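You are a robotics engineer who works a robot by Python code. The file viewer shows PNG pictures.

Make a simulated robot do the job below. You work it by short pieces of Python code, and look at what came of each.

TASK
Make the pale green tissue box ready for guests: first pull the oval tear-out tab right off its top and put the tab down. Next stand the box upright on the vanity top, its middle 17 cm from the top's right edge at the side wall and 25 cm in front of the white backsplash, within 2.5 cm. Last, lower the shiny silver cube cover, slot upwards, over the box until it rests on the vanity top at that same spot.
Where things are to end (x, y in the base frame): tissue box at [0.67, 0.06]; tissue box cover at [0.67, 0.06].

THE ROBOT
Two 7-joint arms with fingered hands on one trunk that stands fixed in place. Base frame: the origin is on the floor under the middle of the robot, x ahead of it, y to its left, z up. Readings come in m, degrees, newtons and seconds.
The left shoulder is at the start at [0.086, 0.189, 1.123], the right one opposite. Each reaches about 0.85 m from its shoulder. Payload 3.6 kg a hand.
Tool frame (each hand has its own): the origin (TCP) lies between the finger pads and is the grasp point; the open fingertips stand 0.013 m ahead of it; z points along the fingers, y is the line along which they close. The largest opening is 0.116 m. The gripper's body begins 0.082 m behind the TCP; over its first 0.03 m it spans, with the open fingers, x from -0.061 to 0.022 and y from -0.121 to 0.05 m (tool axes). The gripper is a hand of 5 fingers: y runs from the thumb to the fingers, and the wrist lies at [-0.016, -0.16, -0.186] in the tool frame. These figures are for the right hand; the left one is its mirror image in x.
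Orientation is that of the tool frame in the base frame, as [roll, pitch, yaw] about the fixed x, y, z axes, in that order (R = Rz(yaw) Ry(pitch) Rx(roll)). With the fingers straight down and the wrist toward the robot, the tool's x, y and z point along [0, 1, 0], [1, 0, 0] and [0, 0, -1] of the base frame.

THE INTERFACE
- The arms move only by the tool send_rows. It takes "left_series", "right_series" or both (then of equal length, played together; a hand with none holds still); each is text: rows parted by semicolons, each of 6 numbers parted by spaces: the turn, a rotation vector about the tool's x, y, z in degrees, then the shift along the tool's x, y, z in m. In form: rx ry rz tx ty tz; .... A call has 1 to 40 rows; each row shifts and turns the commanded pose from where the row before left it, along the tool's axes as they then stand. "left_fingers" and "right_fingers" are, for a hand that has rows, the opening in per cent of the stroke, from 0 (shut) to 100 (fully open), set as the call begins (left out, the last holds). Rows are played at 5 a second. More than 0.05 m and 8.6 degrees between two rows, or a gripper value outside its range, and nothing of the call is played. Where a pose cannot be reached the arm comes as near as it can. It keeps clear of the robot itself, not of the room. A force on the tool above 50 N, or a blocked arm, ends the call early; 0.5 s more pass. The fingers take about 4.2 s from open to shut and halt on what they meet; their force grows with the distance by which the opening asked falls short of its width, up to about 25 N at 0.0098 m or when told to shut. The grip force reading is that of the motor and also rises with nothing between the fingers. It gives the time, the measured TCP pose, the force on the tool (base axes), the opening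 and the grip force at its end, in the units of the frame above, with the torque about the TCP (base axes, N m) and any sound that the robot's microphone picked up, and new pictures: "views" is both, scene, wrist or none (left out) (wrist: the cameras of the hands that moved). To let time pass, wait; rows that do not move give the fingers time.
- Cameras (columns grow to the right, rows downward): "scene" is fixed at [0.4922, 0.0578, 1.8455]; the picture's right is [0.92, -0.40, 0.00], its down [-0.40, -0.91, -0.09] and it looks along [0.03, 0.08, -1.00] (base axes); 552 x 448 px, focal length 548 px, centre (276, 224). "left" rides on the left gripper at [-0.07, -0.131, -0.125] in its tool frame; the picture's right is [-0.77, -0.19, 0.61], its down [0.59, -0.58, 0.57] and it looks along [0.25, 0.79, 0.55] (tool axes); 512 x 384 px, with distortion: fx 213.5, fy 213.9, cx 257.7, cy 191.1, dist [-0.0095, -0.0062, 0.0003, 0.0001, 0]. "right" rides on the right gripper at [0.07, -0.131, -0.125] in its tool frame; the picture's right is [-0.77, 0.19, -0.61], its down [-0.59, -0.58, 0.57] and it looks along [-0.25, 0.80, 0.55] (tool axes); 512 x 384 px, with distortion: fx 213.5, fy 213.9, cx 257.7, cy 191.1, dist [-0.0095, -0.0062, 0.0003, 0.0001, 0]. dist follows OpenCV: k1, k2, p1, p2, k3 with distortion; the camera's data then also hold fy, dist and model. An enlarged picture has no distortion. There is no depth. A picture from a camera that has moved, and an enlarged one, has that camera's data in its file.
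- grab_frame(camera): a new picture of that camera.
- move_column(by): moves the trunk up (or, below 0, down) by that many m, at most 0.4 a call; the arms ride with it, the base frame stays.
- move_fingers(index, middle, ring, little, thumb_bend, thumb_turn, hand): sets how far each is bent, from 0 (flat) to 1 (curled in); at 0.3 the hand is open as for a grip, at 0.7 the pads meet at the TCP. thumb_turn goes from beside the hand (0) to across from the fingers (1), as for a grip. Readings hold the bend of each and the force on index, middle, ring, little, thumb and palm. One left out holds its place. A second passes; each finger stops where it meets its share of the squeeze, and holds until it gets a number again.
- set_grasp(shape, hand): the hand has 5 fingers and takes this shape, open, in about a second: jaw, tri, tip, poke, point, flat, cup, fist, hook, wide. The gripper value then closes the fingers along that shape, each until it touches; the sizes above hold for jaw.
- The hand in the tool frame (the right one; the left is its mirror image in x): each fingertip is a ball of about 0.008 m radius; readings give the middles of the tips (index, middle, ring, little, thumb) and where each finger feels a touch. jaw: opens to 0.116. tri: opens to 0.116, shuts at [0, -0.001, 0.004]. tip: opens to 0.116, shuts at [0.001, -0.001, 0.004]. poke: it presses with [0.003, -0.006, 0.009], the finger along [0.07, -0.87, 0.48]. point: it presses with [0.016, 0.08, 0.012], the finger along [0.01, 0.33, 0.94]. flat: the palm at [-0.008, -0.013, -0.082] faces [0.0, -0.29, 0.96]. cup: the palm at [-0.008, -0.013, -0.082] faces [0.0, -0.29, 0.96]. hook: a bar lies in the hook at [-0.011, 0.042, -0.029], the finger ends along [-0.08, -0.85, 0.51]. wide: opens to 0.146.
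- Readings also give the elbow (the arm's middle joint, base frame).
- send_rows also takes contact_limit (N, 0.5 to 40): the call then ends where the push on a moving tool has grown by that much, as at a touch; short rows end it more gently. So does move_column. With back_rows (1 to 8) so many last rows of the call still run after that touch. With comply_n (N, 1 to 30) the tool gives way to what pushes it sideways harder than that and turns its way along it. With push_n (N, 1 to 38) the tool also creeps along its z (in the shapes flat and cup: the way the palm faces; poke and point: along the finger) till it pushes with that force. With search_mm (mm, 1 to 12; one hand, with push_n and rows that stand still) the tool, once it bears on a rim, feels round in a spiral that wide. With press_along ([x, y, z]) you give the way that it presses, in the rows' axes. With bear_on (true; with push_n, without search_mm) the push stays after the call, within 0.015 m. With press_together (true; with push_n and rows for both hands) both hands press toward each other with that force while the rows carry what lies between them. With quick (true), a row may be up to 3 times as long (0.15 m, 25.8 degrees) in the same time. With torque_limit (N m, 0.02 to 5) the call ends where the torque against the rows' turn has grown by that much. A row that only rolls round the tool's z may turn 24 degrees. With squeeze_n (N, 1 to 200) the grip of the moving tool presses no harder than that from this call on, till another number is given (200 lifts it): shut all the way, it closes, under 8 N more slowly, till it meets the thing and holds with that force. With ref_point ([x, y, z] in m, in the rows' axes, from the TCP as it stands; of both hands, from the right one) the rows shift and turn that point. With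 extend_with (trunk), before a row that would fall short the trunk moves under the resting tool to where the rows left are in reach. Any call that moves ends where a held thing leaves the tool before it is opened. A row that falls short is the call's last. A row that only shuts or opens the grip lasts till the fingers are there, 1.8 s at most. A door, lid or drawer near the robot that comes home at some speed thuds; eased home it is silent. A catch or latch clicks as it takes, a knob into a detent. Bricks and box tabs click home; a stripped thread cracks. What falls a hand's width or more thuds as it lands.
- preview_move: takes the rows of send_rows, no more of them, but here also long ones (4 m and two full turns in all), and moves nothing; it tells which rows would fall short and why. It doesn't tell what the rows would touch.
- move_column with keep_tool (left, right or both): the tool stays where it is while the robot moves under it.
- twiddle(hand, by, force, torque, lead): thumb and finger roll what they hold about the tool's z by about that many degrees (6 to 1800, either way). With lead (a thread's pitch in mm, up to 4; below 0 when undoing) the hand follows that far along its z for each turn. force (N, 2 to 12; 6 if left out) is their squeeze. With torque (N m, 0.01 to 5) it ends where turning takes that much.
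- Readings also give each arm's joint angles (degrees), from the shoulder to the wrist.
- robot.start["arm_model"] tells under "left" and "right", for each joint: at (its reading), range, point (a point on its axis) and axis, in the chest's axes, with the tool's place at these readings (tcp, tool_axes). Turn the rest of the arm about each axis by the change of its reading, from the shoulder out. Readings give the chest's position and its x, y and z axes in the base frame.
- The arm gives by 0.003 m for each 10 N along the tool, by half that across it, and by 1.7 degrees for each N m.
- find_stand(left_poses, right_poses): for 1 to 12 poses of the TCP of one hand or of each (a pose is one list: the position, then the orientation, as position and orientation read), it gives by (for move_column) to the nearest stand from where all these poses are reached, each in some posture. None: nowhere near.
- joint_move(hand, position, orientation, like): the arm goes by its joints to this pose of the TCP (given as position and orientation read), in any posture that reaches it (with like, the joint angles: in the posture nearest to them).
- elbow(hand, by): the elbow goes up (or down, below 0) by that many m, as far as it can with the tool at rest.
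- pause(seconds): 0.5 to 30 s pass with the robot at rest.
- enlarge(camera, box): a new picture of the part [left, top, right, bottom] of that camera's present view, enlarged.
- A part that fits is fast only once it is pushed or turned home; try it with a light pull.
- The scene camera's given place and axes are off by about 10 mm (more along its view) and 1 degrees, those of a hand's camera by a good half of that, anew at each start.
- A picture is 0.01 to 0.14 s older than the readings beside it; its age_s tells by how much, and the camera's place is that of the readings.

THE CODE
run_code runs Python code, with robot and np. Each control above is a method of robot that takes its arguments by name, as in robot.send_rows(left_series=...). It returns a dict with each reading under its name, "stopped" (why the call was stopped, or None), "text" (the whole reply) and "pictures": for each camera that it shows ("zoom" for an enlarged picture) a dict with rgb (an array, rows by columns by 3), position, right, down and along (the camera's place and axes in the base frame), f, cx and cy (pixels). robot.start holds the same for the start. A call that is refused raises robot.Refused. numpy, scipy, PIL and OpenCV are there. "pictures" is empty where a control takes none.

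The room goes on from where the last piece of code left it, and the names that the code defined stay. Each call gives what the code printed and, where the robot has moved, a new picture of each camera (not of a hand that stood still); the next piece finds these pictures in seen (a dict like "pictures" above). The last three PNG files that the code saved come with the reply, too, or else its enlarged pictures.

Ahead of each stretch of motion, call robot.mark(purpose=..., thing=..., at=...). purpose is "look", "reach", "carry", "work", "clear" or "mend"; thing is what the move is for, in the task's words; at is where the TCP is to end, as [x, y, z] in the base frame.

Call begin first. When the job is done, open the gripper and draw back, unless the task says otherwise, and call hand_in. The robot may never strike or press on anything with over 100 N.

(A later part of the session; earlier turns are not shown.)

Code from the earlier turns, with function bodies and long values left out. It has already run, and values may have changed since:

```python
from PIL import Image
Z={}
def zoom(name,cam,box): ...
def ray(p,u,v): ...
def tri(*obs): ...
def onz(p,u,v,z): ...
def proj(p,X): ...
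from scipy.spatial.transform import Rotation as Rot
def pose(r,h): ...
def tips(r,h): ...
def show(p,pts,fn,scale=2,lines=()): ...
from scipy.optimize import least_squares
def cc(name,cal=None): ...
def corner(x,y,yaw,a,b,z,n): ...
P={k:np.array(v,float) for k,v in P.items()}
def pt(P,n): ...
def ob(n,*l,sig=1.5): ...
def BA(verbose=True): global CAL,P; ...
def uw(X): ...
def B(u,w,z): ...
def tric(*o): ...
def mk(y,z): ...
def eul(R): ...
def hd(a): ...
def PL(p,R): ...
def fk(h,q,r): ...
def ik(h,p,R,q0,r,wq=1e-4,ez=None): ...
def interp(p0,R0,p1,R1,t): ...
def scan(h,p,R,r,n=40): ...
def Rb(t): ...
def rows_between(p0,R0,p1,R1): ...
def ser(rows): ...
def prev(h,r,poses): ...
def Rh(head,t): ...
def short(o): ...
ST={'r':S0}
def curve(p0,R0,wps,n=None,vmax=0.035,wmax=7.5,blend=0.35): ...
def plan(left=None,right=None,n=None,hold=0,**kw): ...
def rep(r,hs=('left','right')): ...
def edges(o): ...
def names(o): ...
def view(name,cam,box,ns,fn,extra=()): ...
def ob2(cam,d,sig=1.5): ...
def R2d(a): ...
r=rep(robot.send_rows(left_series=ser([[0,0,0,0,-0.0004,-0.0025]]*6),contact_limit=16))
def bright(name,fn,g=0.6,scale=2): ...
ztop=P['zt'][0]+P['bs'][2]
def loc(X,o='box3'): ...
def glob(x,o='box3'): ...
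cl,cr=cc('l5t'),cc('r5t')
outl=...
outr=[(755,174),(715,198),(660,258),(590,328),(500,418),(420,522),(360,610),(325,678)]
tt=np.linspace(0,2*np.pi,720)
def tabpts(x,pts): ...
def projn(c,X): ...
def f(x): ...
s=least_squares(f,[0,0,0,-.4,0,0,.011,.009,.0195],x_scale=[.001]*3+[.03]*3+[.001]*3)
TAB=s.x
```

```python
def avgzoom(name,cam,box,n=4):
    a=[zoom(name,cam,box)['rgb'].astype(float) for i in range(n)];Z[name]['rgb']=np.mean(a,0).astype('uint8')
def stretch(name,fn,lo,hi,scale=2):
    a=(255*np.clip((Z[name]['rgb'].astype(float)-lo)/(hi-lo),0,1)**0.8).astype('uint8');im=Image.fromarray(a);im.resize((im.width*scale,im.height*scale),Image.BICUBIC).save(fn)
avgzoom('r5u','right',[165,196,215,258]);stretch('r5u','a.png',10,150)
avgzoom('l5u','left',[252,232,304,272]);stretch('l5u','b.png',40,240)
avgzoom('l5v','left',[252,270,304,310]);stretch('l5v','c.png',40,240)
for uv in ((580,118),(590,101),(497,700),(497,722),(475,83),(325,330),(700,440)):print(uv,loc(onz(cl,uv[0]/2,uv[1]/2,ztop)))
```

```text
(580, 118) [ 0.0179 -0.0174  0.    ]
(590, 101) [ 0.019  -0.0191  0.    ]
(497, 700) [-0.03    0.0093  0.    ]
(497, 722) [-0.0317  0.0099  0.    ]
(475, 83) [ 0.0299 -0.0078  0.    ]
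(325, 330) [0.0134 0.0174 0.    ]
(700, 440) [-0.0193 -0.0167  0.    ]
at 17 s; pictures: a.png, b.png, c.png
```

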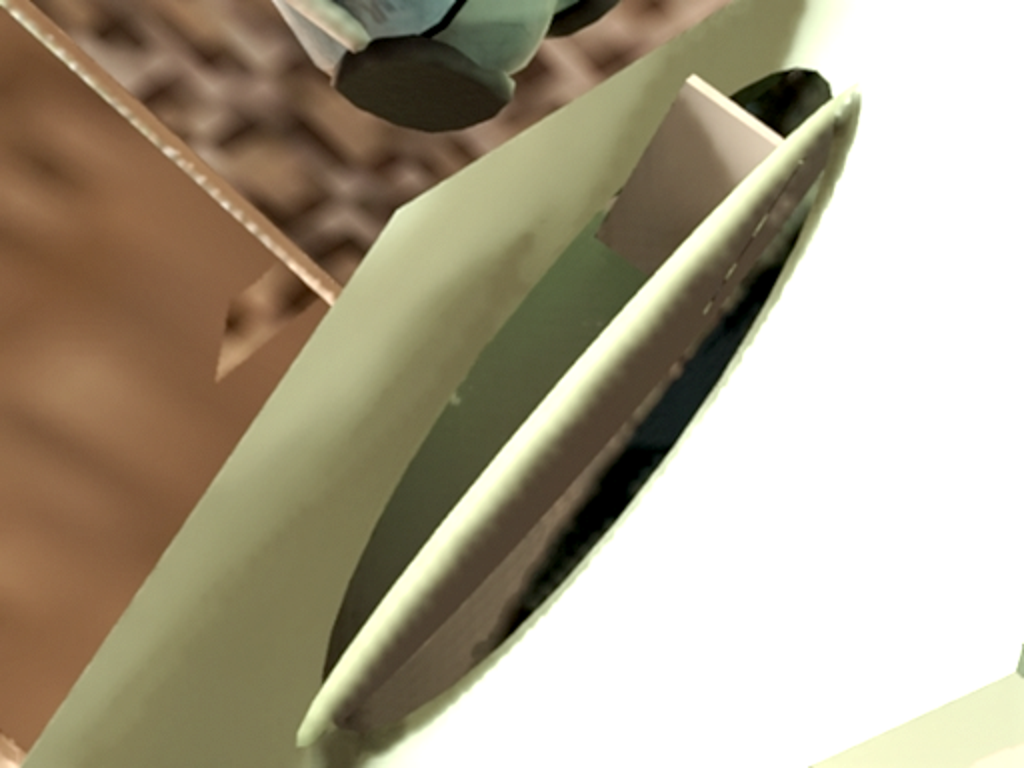

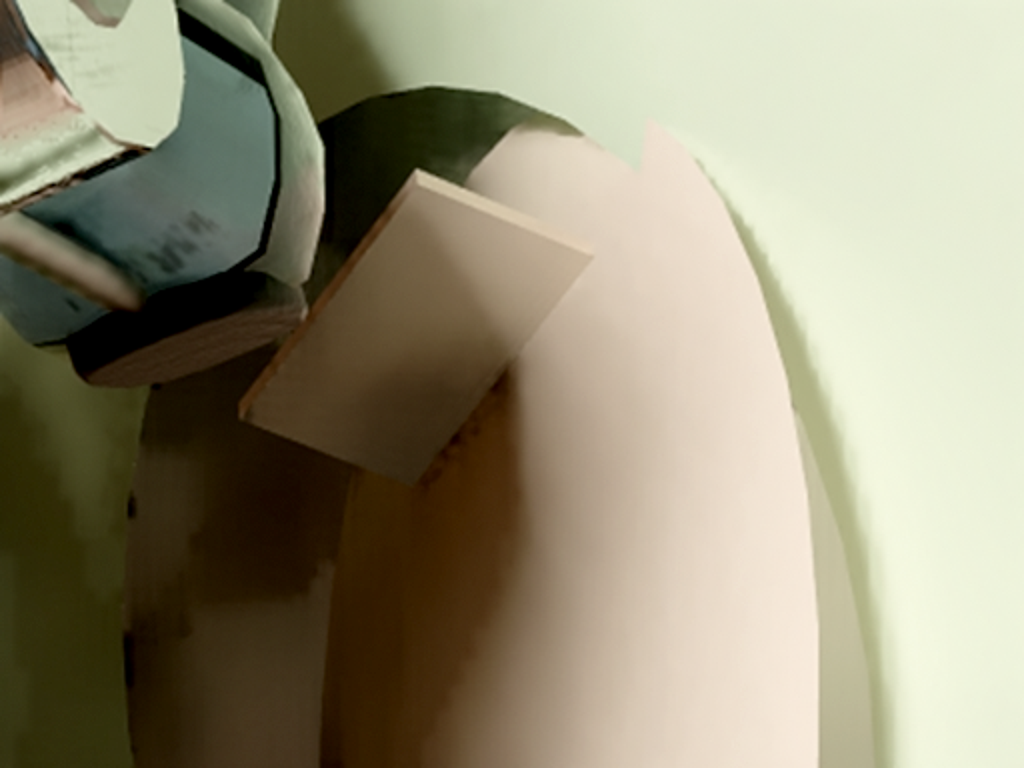

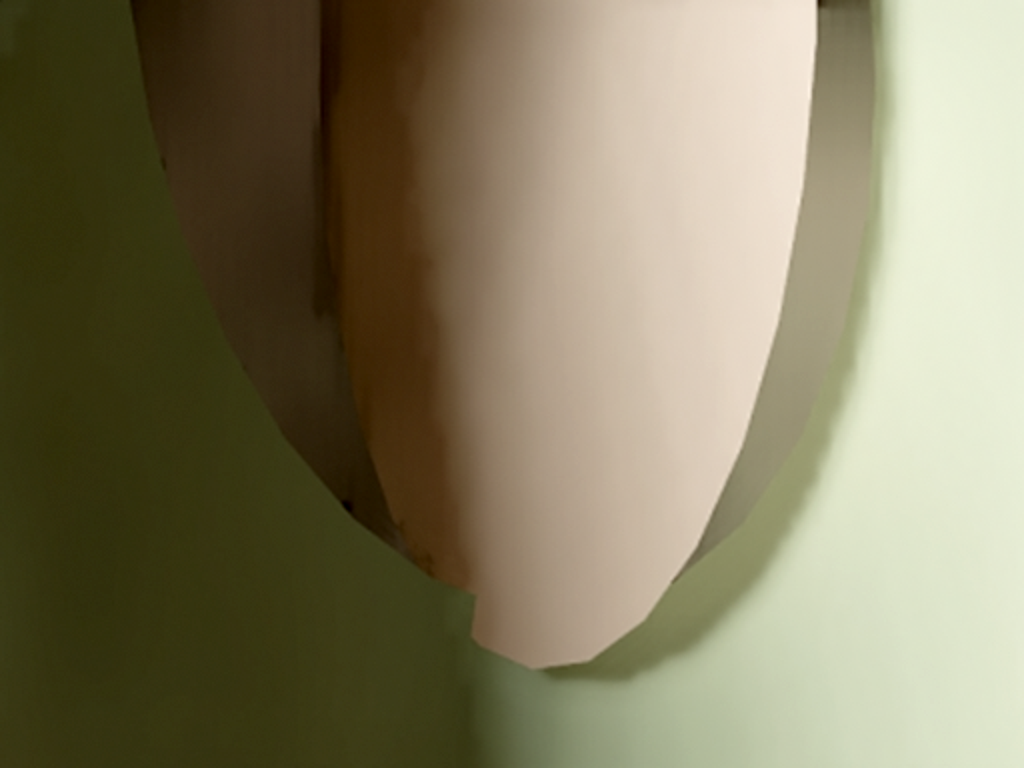

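```python
Rb3=R2d(P['box3'][2])
Rp=mk(Rb3@np.array([0.998,-0.03,-0.05]),Rb3@np.array([0,-0.39,-0.92]))
mid=np.array([-0.0005,-0.0005,0.0045])
tgt=glob([0.0188,-0.0055,0.0088])-Rp@mid;print(tgt,eul(Rp))
robot.mark(purpose='mend',thing='oval tear-out tab',at=[float(v) for v in tgt])
pa=plan(left=[(tgt-Rp[:,2]*0.005,Rp)],vmax=0.01,wmax=6)
o=robot.preview_move(**pa);print(short(o))
r=rep(robot.send_rows(**pa,left_fingers=7,squeeze_n=3));R6=r
print(r['left_fingertips'],[loc(t) for t in tips(r,'left')[[0,4]]])
LP=tabpts(TAB,[[TAB[8],-TAB[7],TAB[6]],[TAB[8],TAB[7],TAB[6]],[TAB[8],-TAB[7],0],[TAB[8],TAB[7],0]])
def close_views(r):
    view('r6','right',[170,180,235,235],[],'a.png',list(tips(r,'left')[[0,4]])+list(LP))
    Z['r6']['rgb']=(255*(Z['r6']['rgb']/255.)**.65).astype('uint8');show(cc('r6'),list(tips(r,'left')[[0,4]])+list(LP),'a.png')
    view('l6','left',[225,205,305,275],[],'b.png',list(tips(r,'left')[[0,4]])+list(LP))
close_views(r)
```

```text
[0.5341 0.0223 1.0085] [np.float64(-176.8859931850159), np.float64(22.971920192467977), np.float64(49.77886364196148)]
every row is in reach
t 18.3 stopped: None
left [0.5336 0.0243 1.0146] uw [0.3601 0.3945 1.0146] [-177.0, 23.1, 49.8] F [0.5, 0.5, -0.4] T [0.02, 0.02, 0.01] w 0.0104 gf 0.0 ff [0.0, 0.0, 0.0, 0.0, 0.1, 0.1] q [60.5, 49.3, -21.0, 108.0, 82.0, -76.1, 26.0] elb [0.3216, 0.3732, 1.0247]
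right [0.4934 0.0089 0.9565] uw [0.3426 0.3552 0.9565] [177.5, -75.0, 47.5] F [-0.7, 0.1, 1.9] T [-0.06, -0.04, -0.06] w 0.1129 gf 16.1 ff [5.8, 3.1, 4.9, 0.0, 13.4, 0.0] q [27.8, 16.4, -53.5, 135.0, -47.6, -91.4, 130.2] elb [0.19, -0.2437, 0.8287]
  * right_touch [[0.0089, 0.0543, 0.0053], [-0.0091, 0.0558, 0.0059], [-0.0285, 0.0558, 0.001], None, [0.0017, -0.052, -0.0233]]
  * left joints allow a turn about the tool's z of [80.0, -130.0]
chest [0.046, -0.0003, 1.1155]
[[-0.0008, 0.0127, 0.0049], [0.0094, -0.0203, -0.0413], [0.0258, -0.0257, -0.0506], [0.0374, -0.0291, -0.0609], [-0.001, -0.0129, 0.0035]] [array([ 0.0304, -0.0051,  0.014 ]), array([ 0.0049, -0.004 ,  0.0166])]
r6 {} [(498, 175), (322, 373), (534, 319), (434, 492), (666, 413), (560, 583)]
l6 {} [(412, 254), (460, 471), (490, 387), (337, 497), (564, 456), (413, 562)]
at 18 s; pictures: scene, left, a.png, b.png
```

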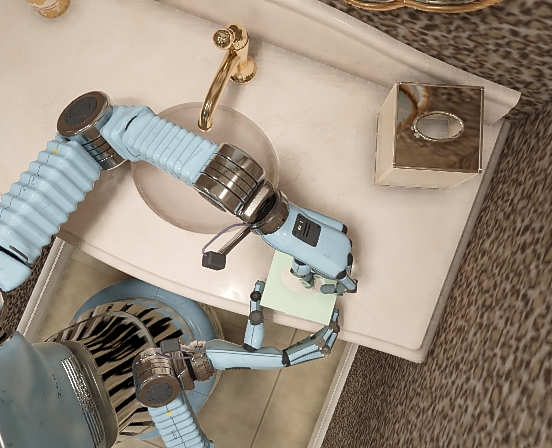

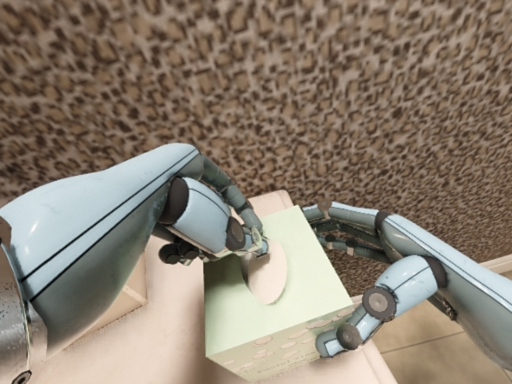

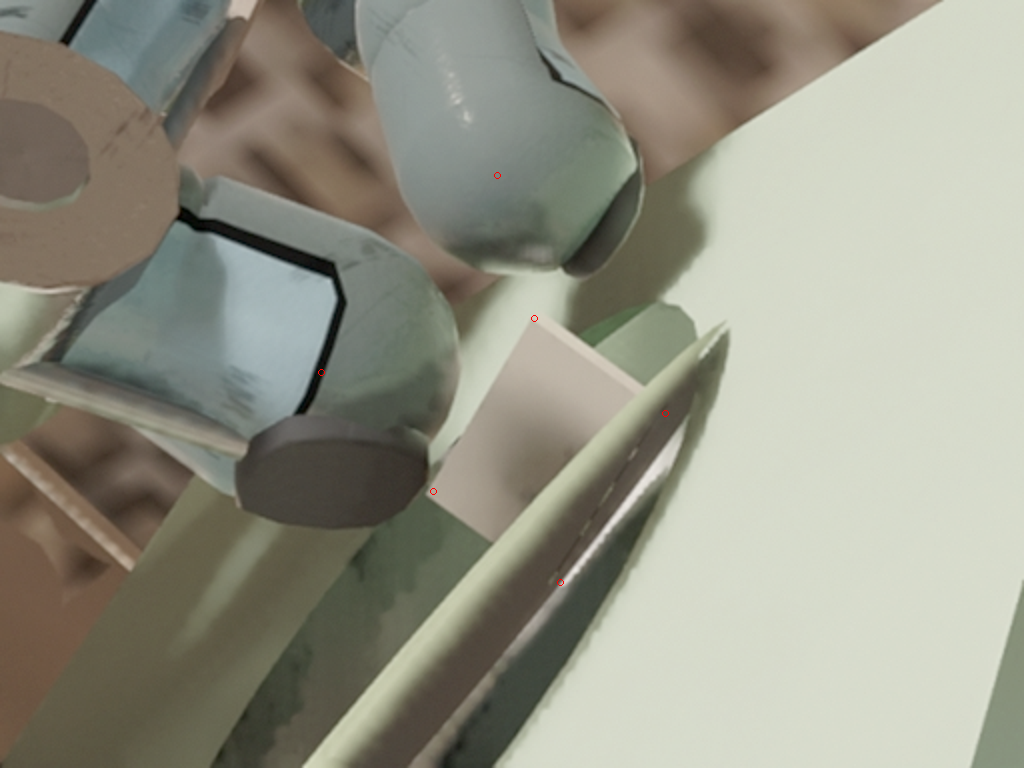

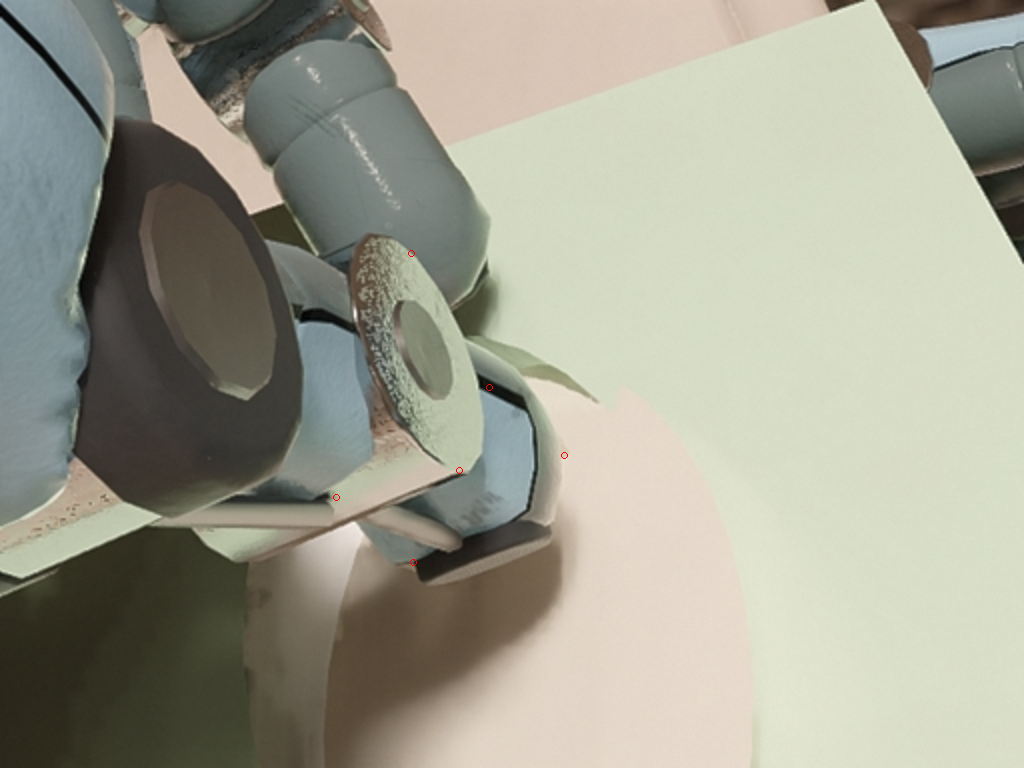

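```python
p,R=pose(ST['r'],'left')
d=R.T@Rb3@np.array([0.0012,-0.001,-0.0058])
r=rep(robot.send_rows(left_series=ser([np.r_[0,0,0,d/5]]*5),contact_limit=2),['left']);R7=r
print(r['left_fingertips'],[loc(t) for t in tips(r,'left')[[0,4]]])
close_views(r)
view('s6','scene',[265,245,355,320],[],'c.png',list(tips(r,'left')[[0,4]])+list(LP))
```

```text
t 20.0 stopped: stopped in row 5 (left hand): the force on the tool changed by as much as was asked; the commanded pose now lies on the row's line, as far along as the tool got
left [0.5358 0.0244 1.0093] uw [0.3616 0.3961 1.0093] [-177.0, 23.0, 49.8] F [-0.1, 0.5, -0.5] T [-0.01, -0.01, -0.01] w 0.0103 gf 0.1 ff [0.1, 0.0, 0.1, 0.0, 0.1, 0.0] q [60.1, 49.1, -21.3, 108.0, 81.5, -75.7, 25.8] elb [0.3203, 0.3754, 1.0226]
  * right_touch [[0.0086, 0.0547, 0.0046], [-0.01, 0.0556, 0.0058], [-0.028, 0.0559, 0.0009], None, [0.002, -0.0521, -0.0232]]
  * left joints allow a turn about the tool's z of [80.0, -130.0]
  * stopped in row 5 (left hand) the force on the tool changed by as much as was asked; the commanded pose now lies on the row's line, as far along as the tool got
chest [0.0461, -0.0003, 1.1154]
[[-0.0022, 0.013, 0.0042], [0.0114, -0.0183, -0.0406], [0.0258, -0.0257, -0.0506], [0.0374, -0.0291, -0.0609], [0.0001, -0.014, 0.0038]] [array([ 0.0323, -0.0046,  0.0099]), array([ 0.0054, -0.0016,  0.0106])]
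r6 {} [(542, 205), (365, 448), (533, 318), (433, 492), (665, 413), (559, 582)]
l6 {} [(404, 246), (437, 495), (481, 366), (326, 478), (557, 436), (404, 544)]
s6 {} [(730, 524), (534, 442), (618, 519), (644, 395), (587, 542), (613, 420)]
at 20 s; pictures: scene, left, a.png, b.png, c.png
```

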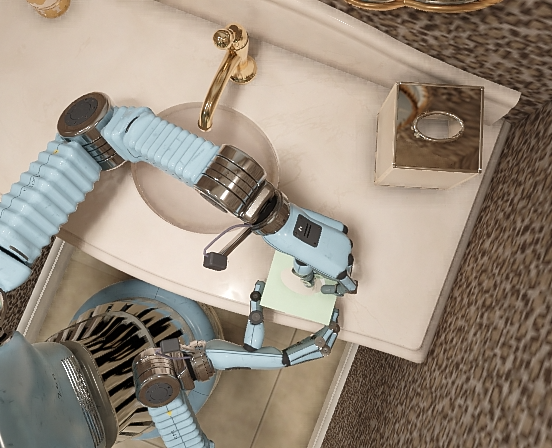

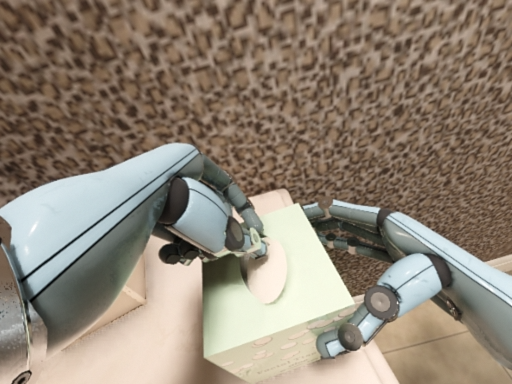

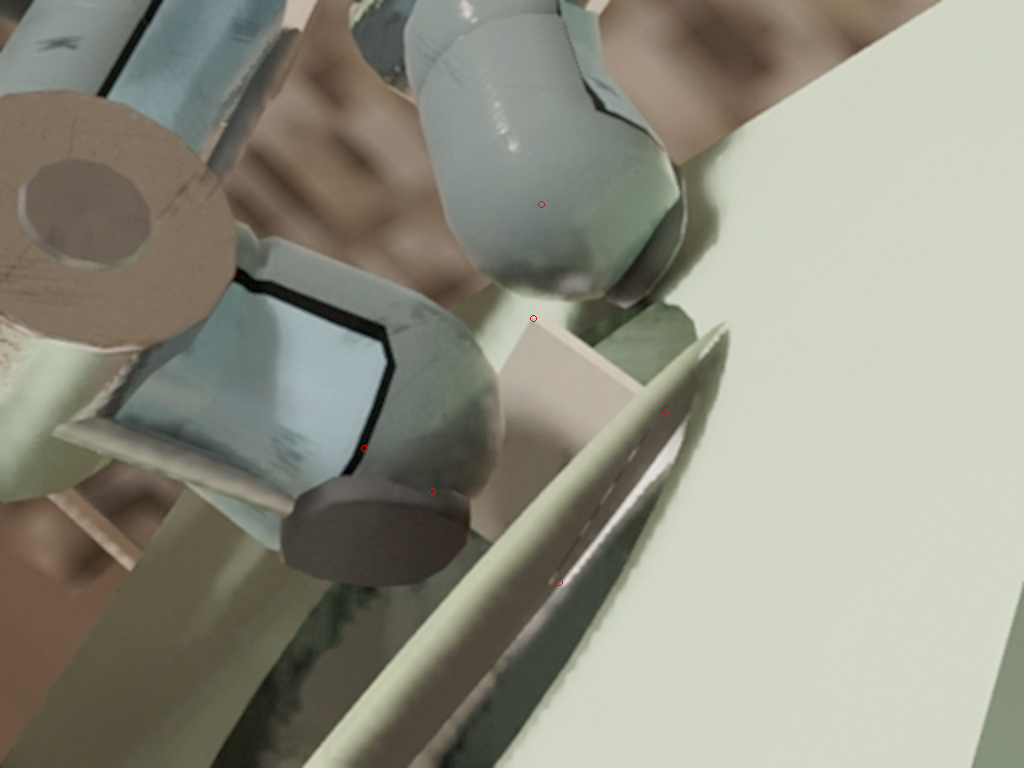

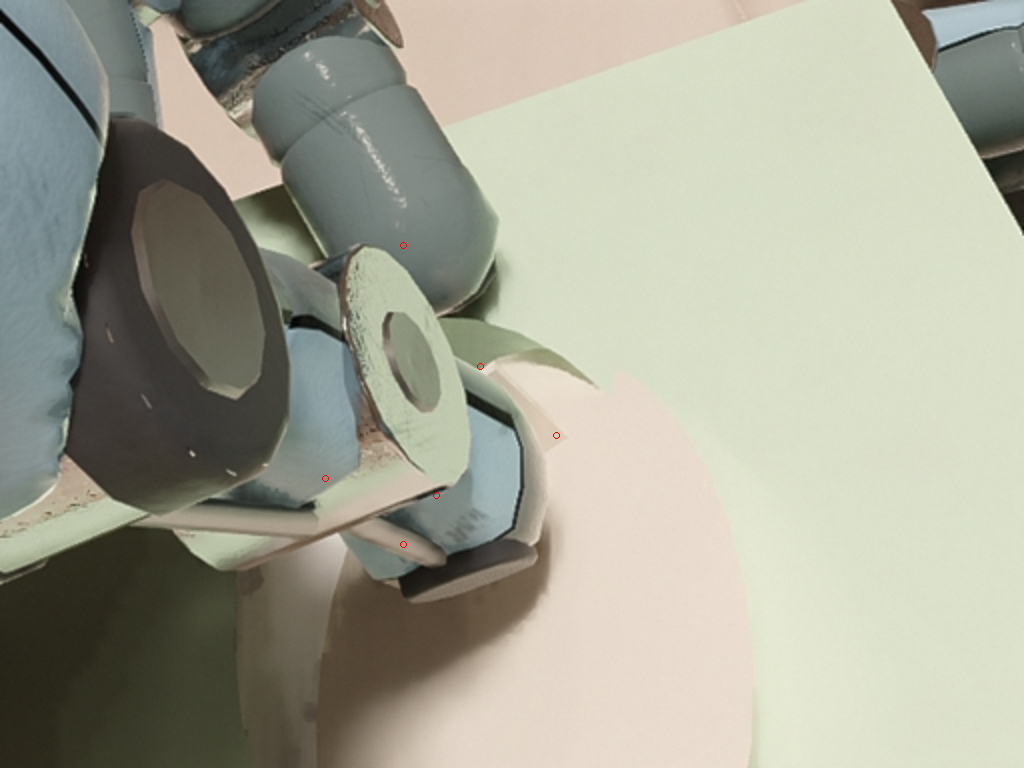

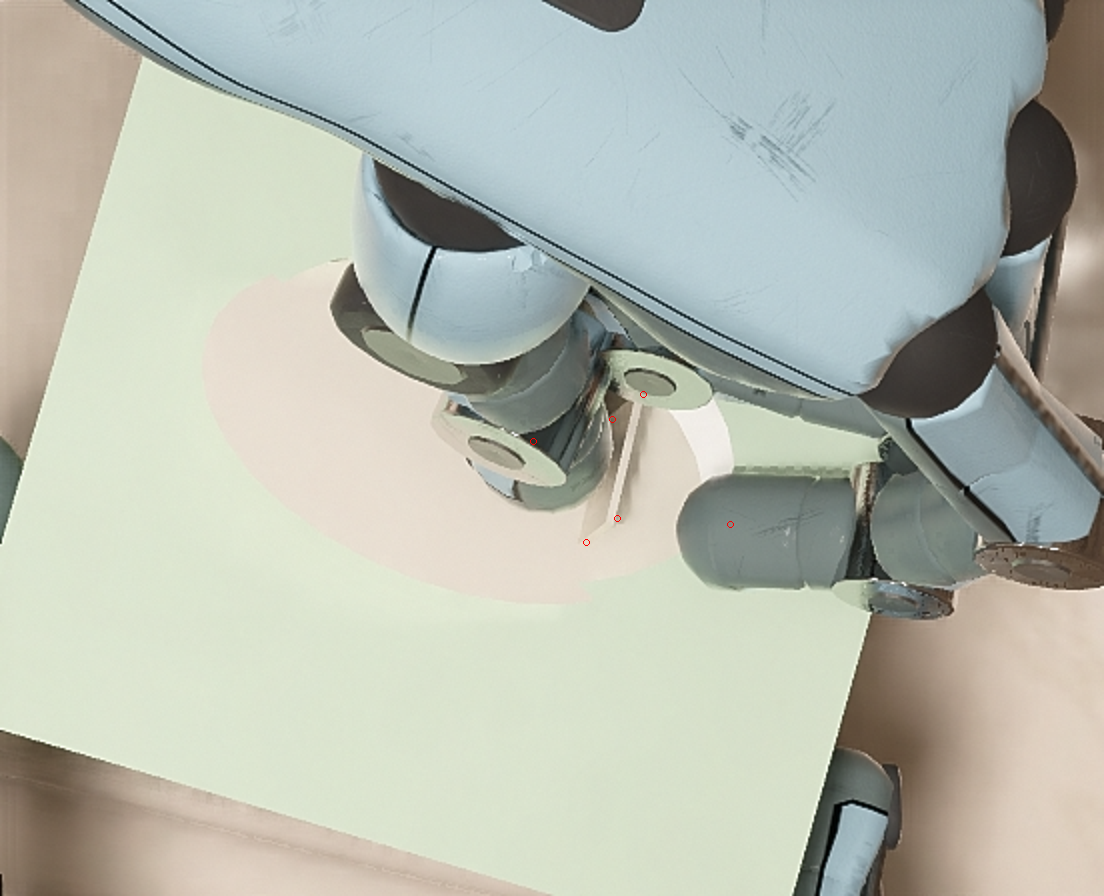

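```python
p,R=pose(ST['r'],'left')
d=R.T@Rb3@np.array([-0.003,-0.0008,0.0]);w=R.T@np.array([0,0,3.])
r=rep(robot.send_rows(left_series=ser([np.r_[w/3,d/3]]*3),left_fingers=2),['left'])
print(r['left_fingertips'],[loc(t) for t in tips(r,'left')[[0,4]]])
p,R=pose(r,'left');d=R.T@np.array([0,0,1.0068-p[2]])
r=rep(robot.send_rows(left_series=ser([np.r_[0,0,0,d/4]]*4),contact_limit=2),['left'])
print(r['left_fingertips'],[loc(t) for t in tips(r,'left')[[0,4]]])
close_views(r)
view('s6','scene',[265,245,355,320],[],'c.png',list(tips(r,'left')[[0,4]])+list(LP))
```

```text
t 21.1 stopped: None
left [0.5334 0.0237 1.011 ] uw [0.3604 0.3939 1.011 ] [-177.2, 23.1, 52.6] F [-0.9, -0.2, 0.0] T [0.0, 0.0, 0.01] w 0.0073 gf 0.5 ff [0.0, 0.0, 0.0, 0.0, 0.0, 0.0] q [59.4, 49.8, -21.3, 110.7, 79.0, -75.4, 30.4] elb [0.3155, 0.3747, 1.0223]
  * right_touch [[0.0089, 0.0553, 0.0048], [-0.0091, 0.0561, 0.0053], [-0.0278, 0.0561, 0.0014], None, [0.002, -0.0521, -0.0224]]
  * left joints allow a turn about the tool's z of [80.0, -130.0]
chest [0.046, -0.0003, 1.1155]
[[-0.0041, 0.01, 0.0048], [0.0119, -0.0205, -0.0456], [0.0249, -0.0257, -0.0552], [0.0368, -0.029, -0.0634], [0.0009, -0.0128, 0.0027]] [array([ 0.0282, -0.0081,  0.0119]), array([ 0.0053, -0.0032,  0.0129])]
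t 22.8 stopped: stopped in row 4 (left hand): the force on the tool changed by as much as was asked; the commanded pose now lies on the row's line, as far along as the tool got
left [0.5332 0.0245 1.0072] uw [0.3597 0.3944 1.0072] [-177.2, 23.1, 52.6] F [-0.7, -0.3, 1.2] T [0.0, 0.03, 0.01] w 0.0065 gf 3.0 ff [0.5, 0.0, 0.1, 0.0, 0.7, 0.1] q [59.1, 49.7, -21.5, 110.7, 78.8, -75.2, 30.2] elb [0.3159, 0.3735, 1.0203]
  * left_touch [[0.0033, 0.0119, 0.01], None, None, None, [-0.0028, -0.0167, 0.0126]]
  * right_touch [[0.0082, 0.0552, 0.0047], [-0.01, 0.0545, 0.0063], [-0.0279, 0.0561, 0.0014], None, [0.0022, -0.052, -0.0229]]
  * left joints allow a turn about the tool's z of [80.0, -130.0]
  * stopped in row 4 (left hand) the force on the tool changed by as much as was asked; the commanded pose now lies on the row's line, as far along as the tool got
chest [0.0461, -0.0003, 1.1155]
[[-0.0028, 0.0078, 0.0046], [0.0109, -0.0194, -0.0481], [0.0264, -0.0271, -0.0575], [0.0371, -0.0287, -0.066], [-0.0013, -0.0116, 0.0029]] [array([ 0.0253, -0.0064,  0.0079]), array([ 0.0059, -0.0048,  0.0098])]
r6 {} [(548, 270), (413, 433), (535, 319), (434, 492), (667, 413), (561, 583)]
l6 {} [(418, 273), (434, 447), (450, 330), (292, 436), (526, 403), (370, 506)]
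s6 {} [(672, 522), (530, 467), (618, 519), (644, 395), (587, 542), (613, 420)]
at 23 s; pictures: scene, left, a.png, b.png, c.png
```

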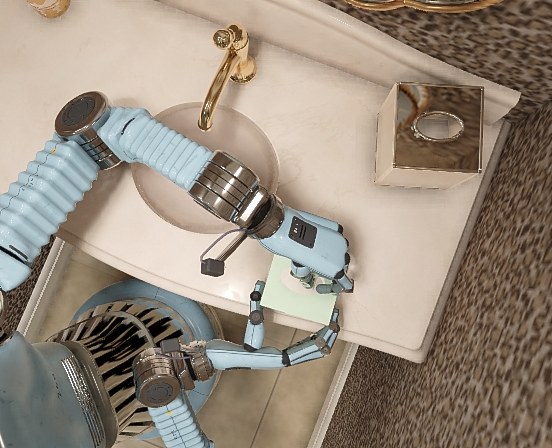

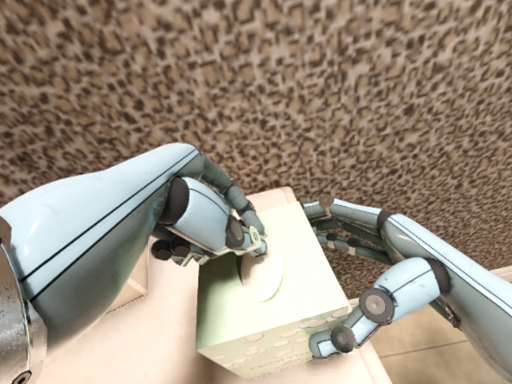

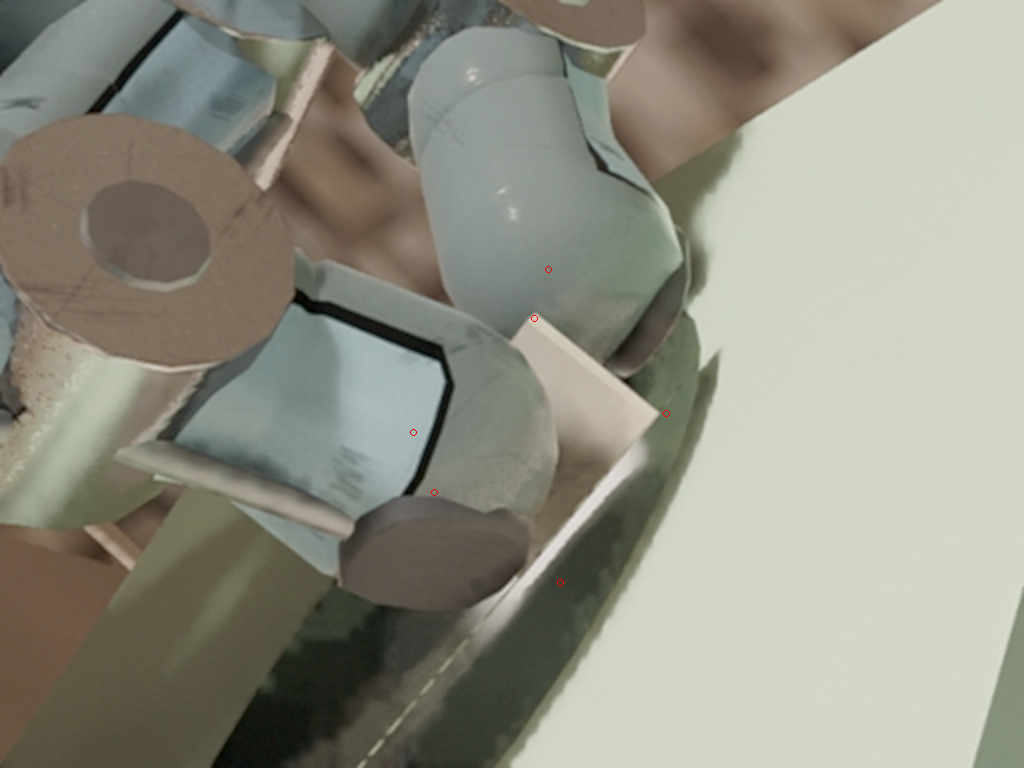

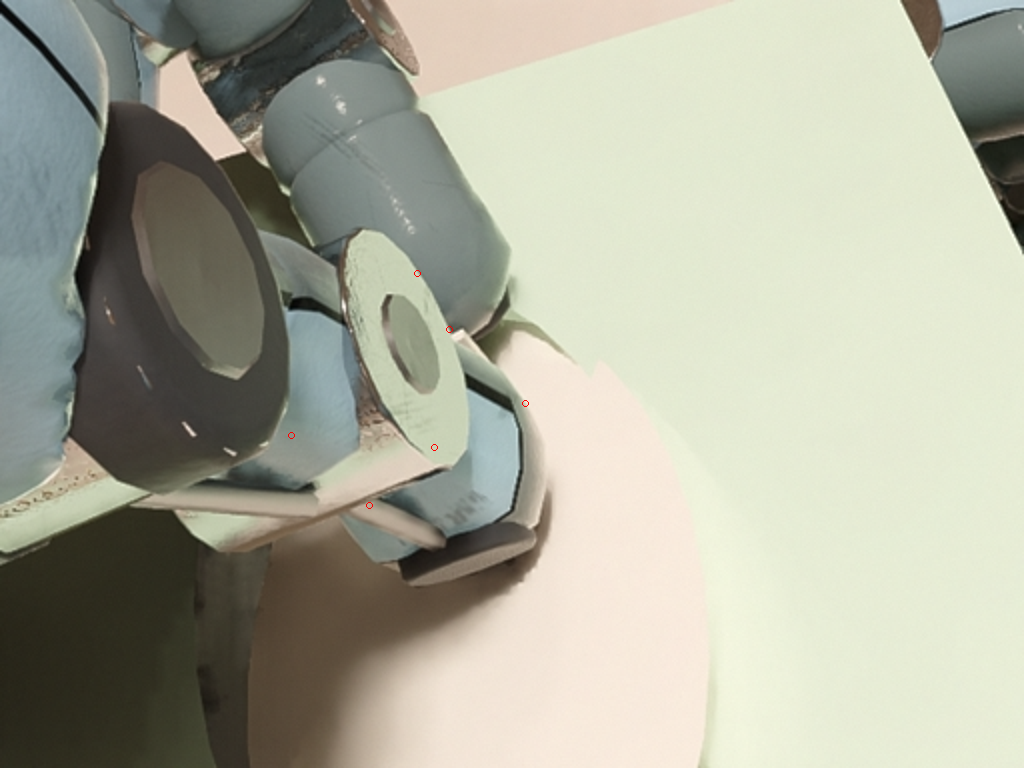

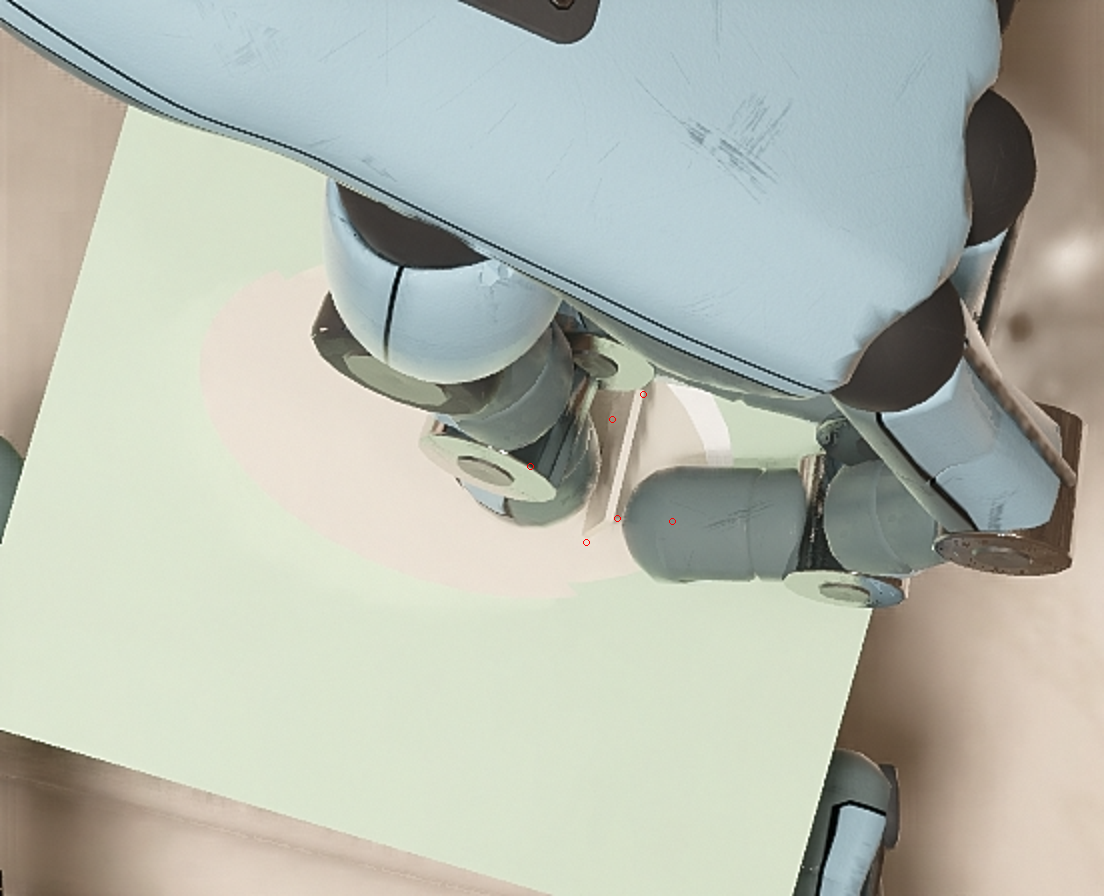

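```python
r=rep(robot.send_rows(left_series=ser([[0]*6]*3),left_fingers=0,squeeze_n=6),['left'])
print(r['left_fingertips'],[loc(t) for t in tips(r,'left')[[0,4]]])
close_views(r)
view('s6','scene',[265,245,355,320],[],'c.png',list(tips(r,'left')[[0,4]])+list(LP))
```

```text
t 28.4 stopped: None
left [0.533  0.0245 1.0072] uw [0.3596 0.3942 1.0072] [-177.2, 23.1, 52.6] F [-0.8, -0.2, 1.2] T [0.0, 0.0, 0.0] w 0.0059 gf 3.0 ff [1.1, 0.1, 0.0, 0.0, 0.1, 0.0] q [59.1, 49.7, -21.4, 110.7, 78.8, -75.1, 30.1] elb [0.3159, 0.3735, 1.0203]
  * left_mean force [-0.05, 0.18, 1.58]
  * left_touch [[0.0031, 0.0116, 0.0096], None, None, None, None]
  * right_mean force [0.98, -0.49, 1.86]
  * right_touch [[0.0089, 0.0554, 0.0045], [-0.0099, 0.0552, 0.0064], [-0.028, 0.0561, 0.0016], None, [0.0019, -0.0521, -0.0232]]
  * left joints allow a turn about the tool's z of [80.0, -130.0]
chest [0.046, -0.0003, 1.1155]
[[-0.0023, 0.0077, 0.0056], [0.0118, -0.0211, -0.0495], [0.0265, -0.0254, -0.059], [0.037, -0.0285, -0.0666], [-0.0013, -0.0116, 0.0029]] [array([ 0.025 , -0.0065,  0.0068]), array([ 0.0057, -0.0049,  0.0098])]
r6 {} [(559, 281), (414, 431), (535, 317), (434, 490), (667, 412), (561, 581)]
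l6 {} [(421, 284), (435, 449), (448, 330), (290, 436), (525, 404), (369, 506)]
s6 {} [(669, 521), (529, 468), (618, 519), (644, 395), (587, 542), (613, 420)]
at 28 s; pictures: scene, a.png, b.png, c.png
```

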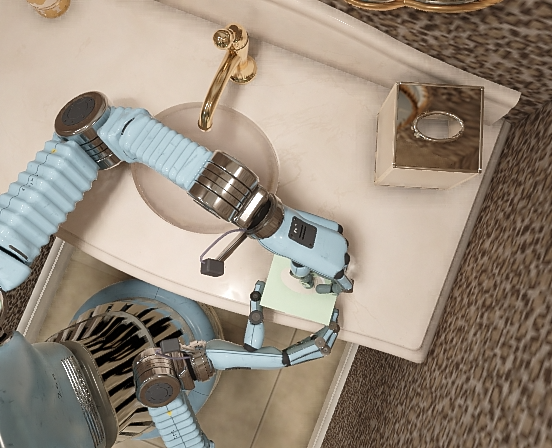

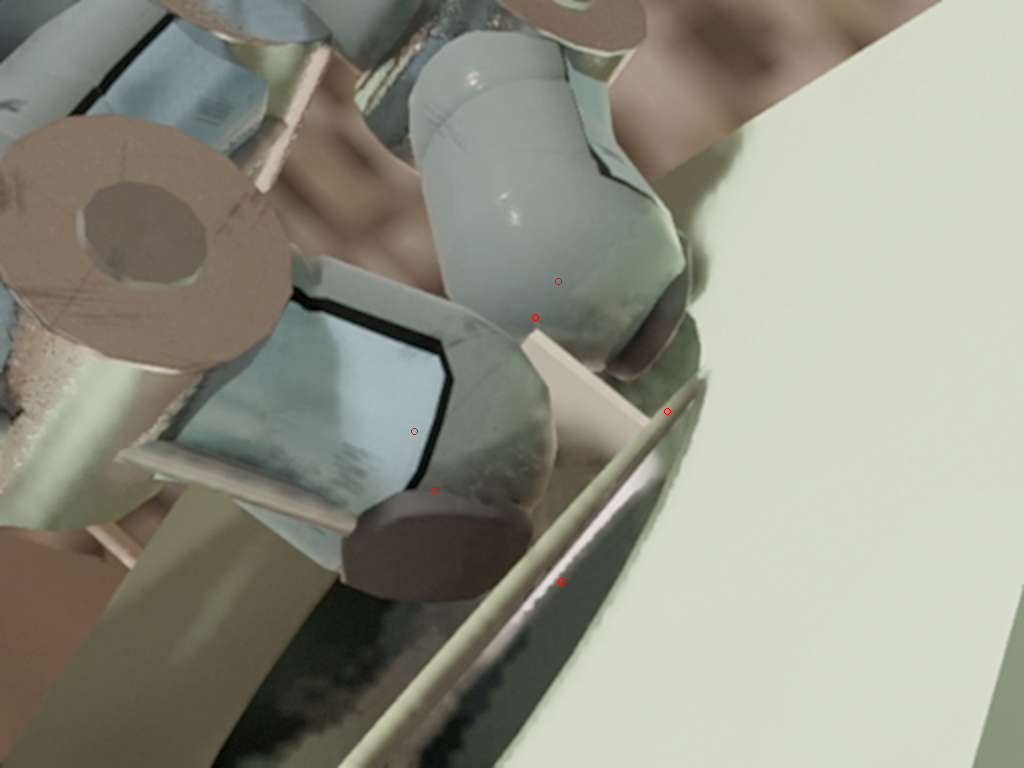

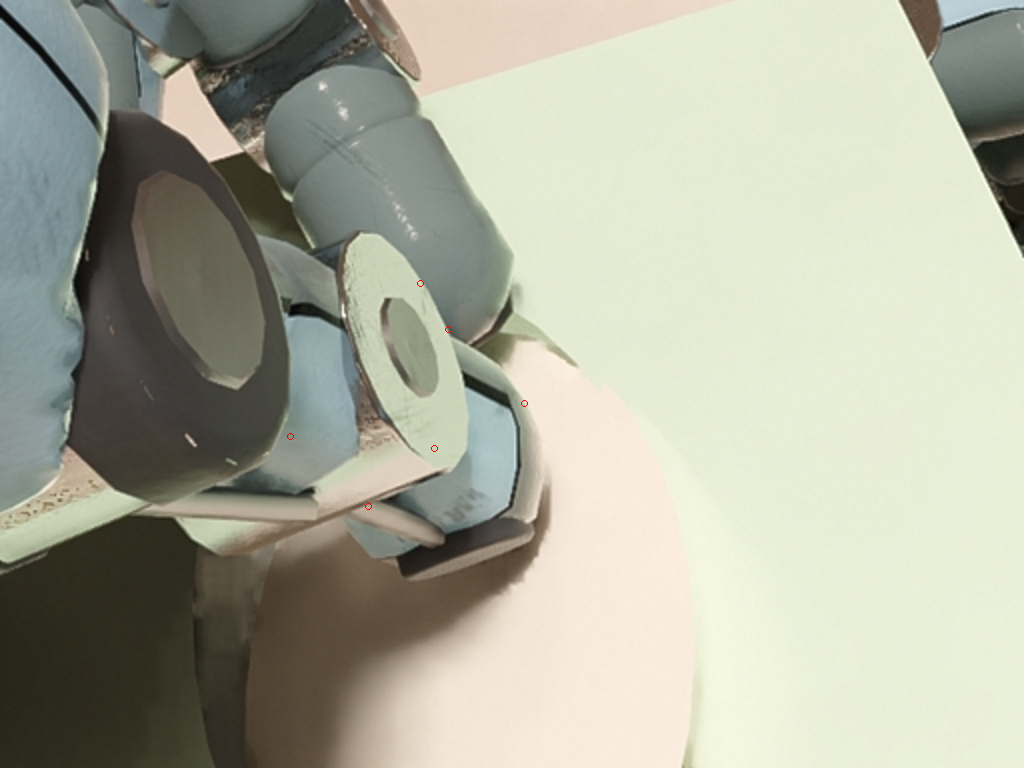

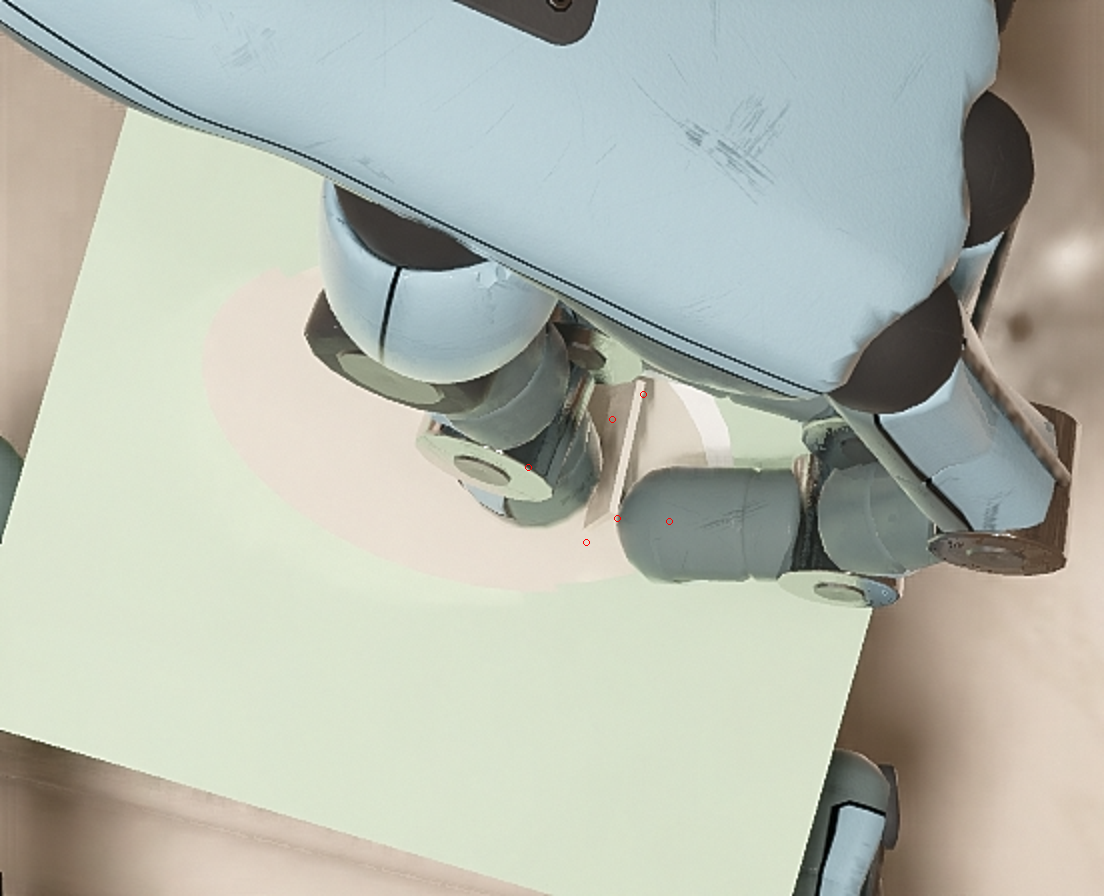

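```python
p,R=pose(ST['r'],'left')
d=R.T@Rb3@np.array([0.0,0.0015,0.0])
r=rep(robot.send_rows(left_series=ser([np.r_[0,0,0,d]]+[[0]*6]*3),left_fingers=0,squeeze_n=8.5),['left'])
print(r['left_fingertips'],[loc(t) for t in tips(r,'left')[[0,4]]])
ff=r['left_finger forces']
if ff[0]>1.8 and ff[4]>1.8:
    p,R=pose(r,'left');R_fl=R@Rot.from_euler('y',17,degrees=True).as_matrix()
    if R_fl[2,2]>R[2,2]:R_fl=R@Rot.from_euler('y',-17,degrees=True).as_matrix()
    r=rep(robot.send_rows(**plan(left=[(p+[0,0,0.018],R),(p+[0,0,0.018]+Rb3@np.array([-0.003,0.04,0]),R_fl)],vmax=0.012)),['left'])
    print(r['left_fingertips'],[loc(t) for t in tips(r,'left')[[0,4]]])
view('r7','right',[135,165,245,275],[],'a.png',tips(r,'left')[[0,4]]);bright('r7','a.png',.7)
view('l7','left',[215,195,345,315],[],'b.png',tips(r,'left')[[0,4]])
view('s7','scene',[255,220,375,330],[],'c.png',tips(r,'left')[[0,4]])
```

```text
t 29.3 stopped: None
left [0.534  0.0249 1.007 ] uw [0.36   0.3952 1.007 ] [-177.2, 23.1, 52.6] F [0.2, -0.1, 0.5] T [0.02, -0.01, 0.02] w 0.0059 gf 2.7 ff [0.6, 0.0, 0.1, 0.1, 0.1, 0.1] q [58.9, 49.9, -21.3, 110.8, 78.9, -75.1, 30.0] elb [0.3146, 0.3745, 1.0211]
  * left_mean force [0.14, -0.01, 0.69]
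  * left_touch [[0.0033, 0.0131, 0.0105], None, None, None, None]
  * right_mean force [0.68, -0.39, 1.98]
  * right_touch [[0.0084, 0.0548, 0.0047], [-0.0099, 0.0568, 0.0055], [-0.0277, 0.0555, 0.0011], None, [0.0018, -0.051, -0.023]]
  * left joints allow a turn about the tool's z of [80.0, -130.0]
chest [0.046, -0.0003, 1.1155]
[[-0.0023, 0.0077, 0.0056], [0.0118, -0.0211, -0.0495], [0.0265, -0.0254, -0.059], [0.037, -0.0285, -0.0666], [-0.0013, -0.0116, 0.0029]] [array([ 0.0255, -0.0055,  0.0066]), array([ 0.0063, -0.004 ,  0.0096])]
r7 {} [(622, 247), (551, 322)]
l7 {} [(365, 221), (373, 314)]
s7 {} [(595, 555), (500, 519)]
at 29 s; pictures: scene, a.png, b.png, c.png
```

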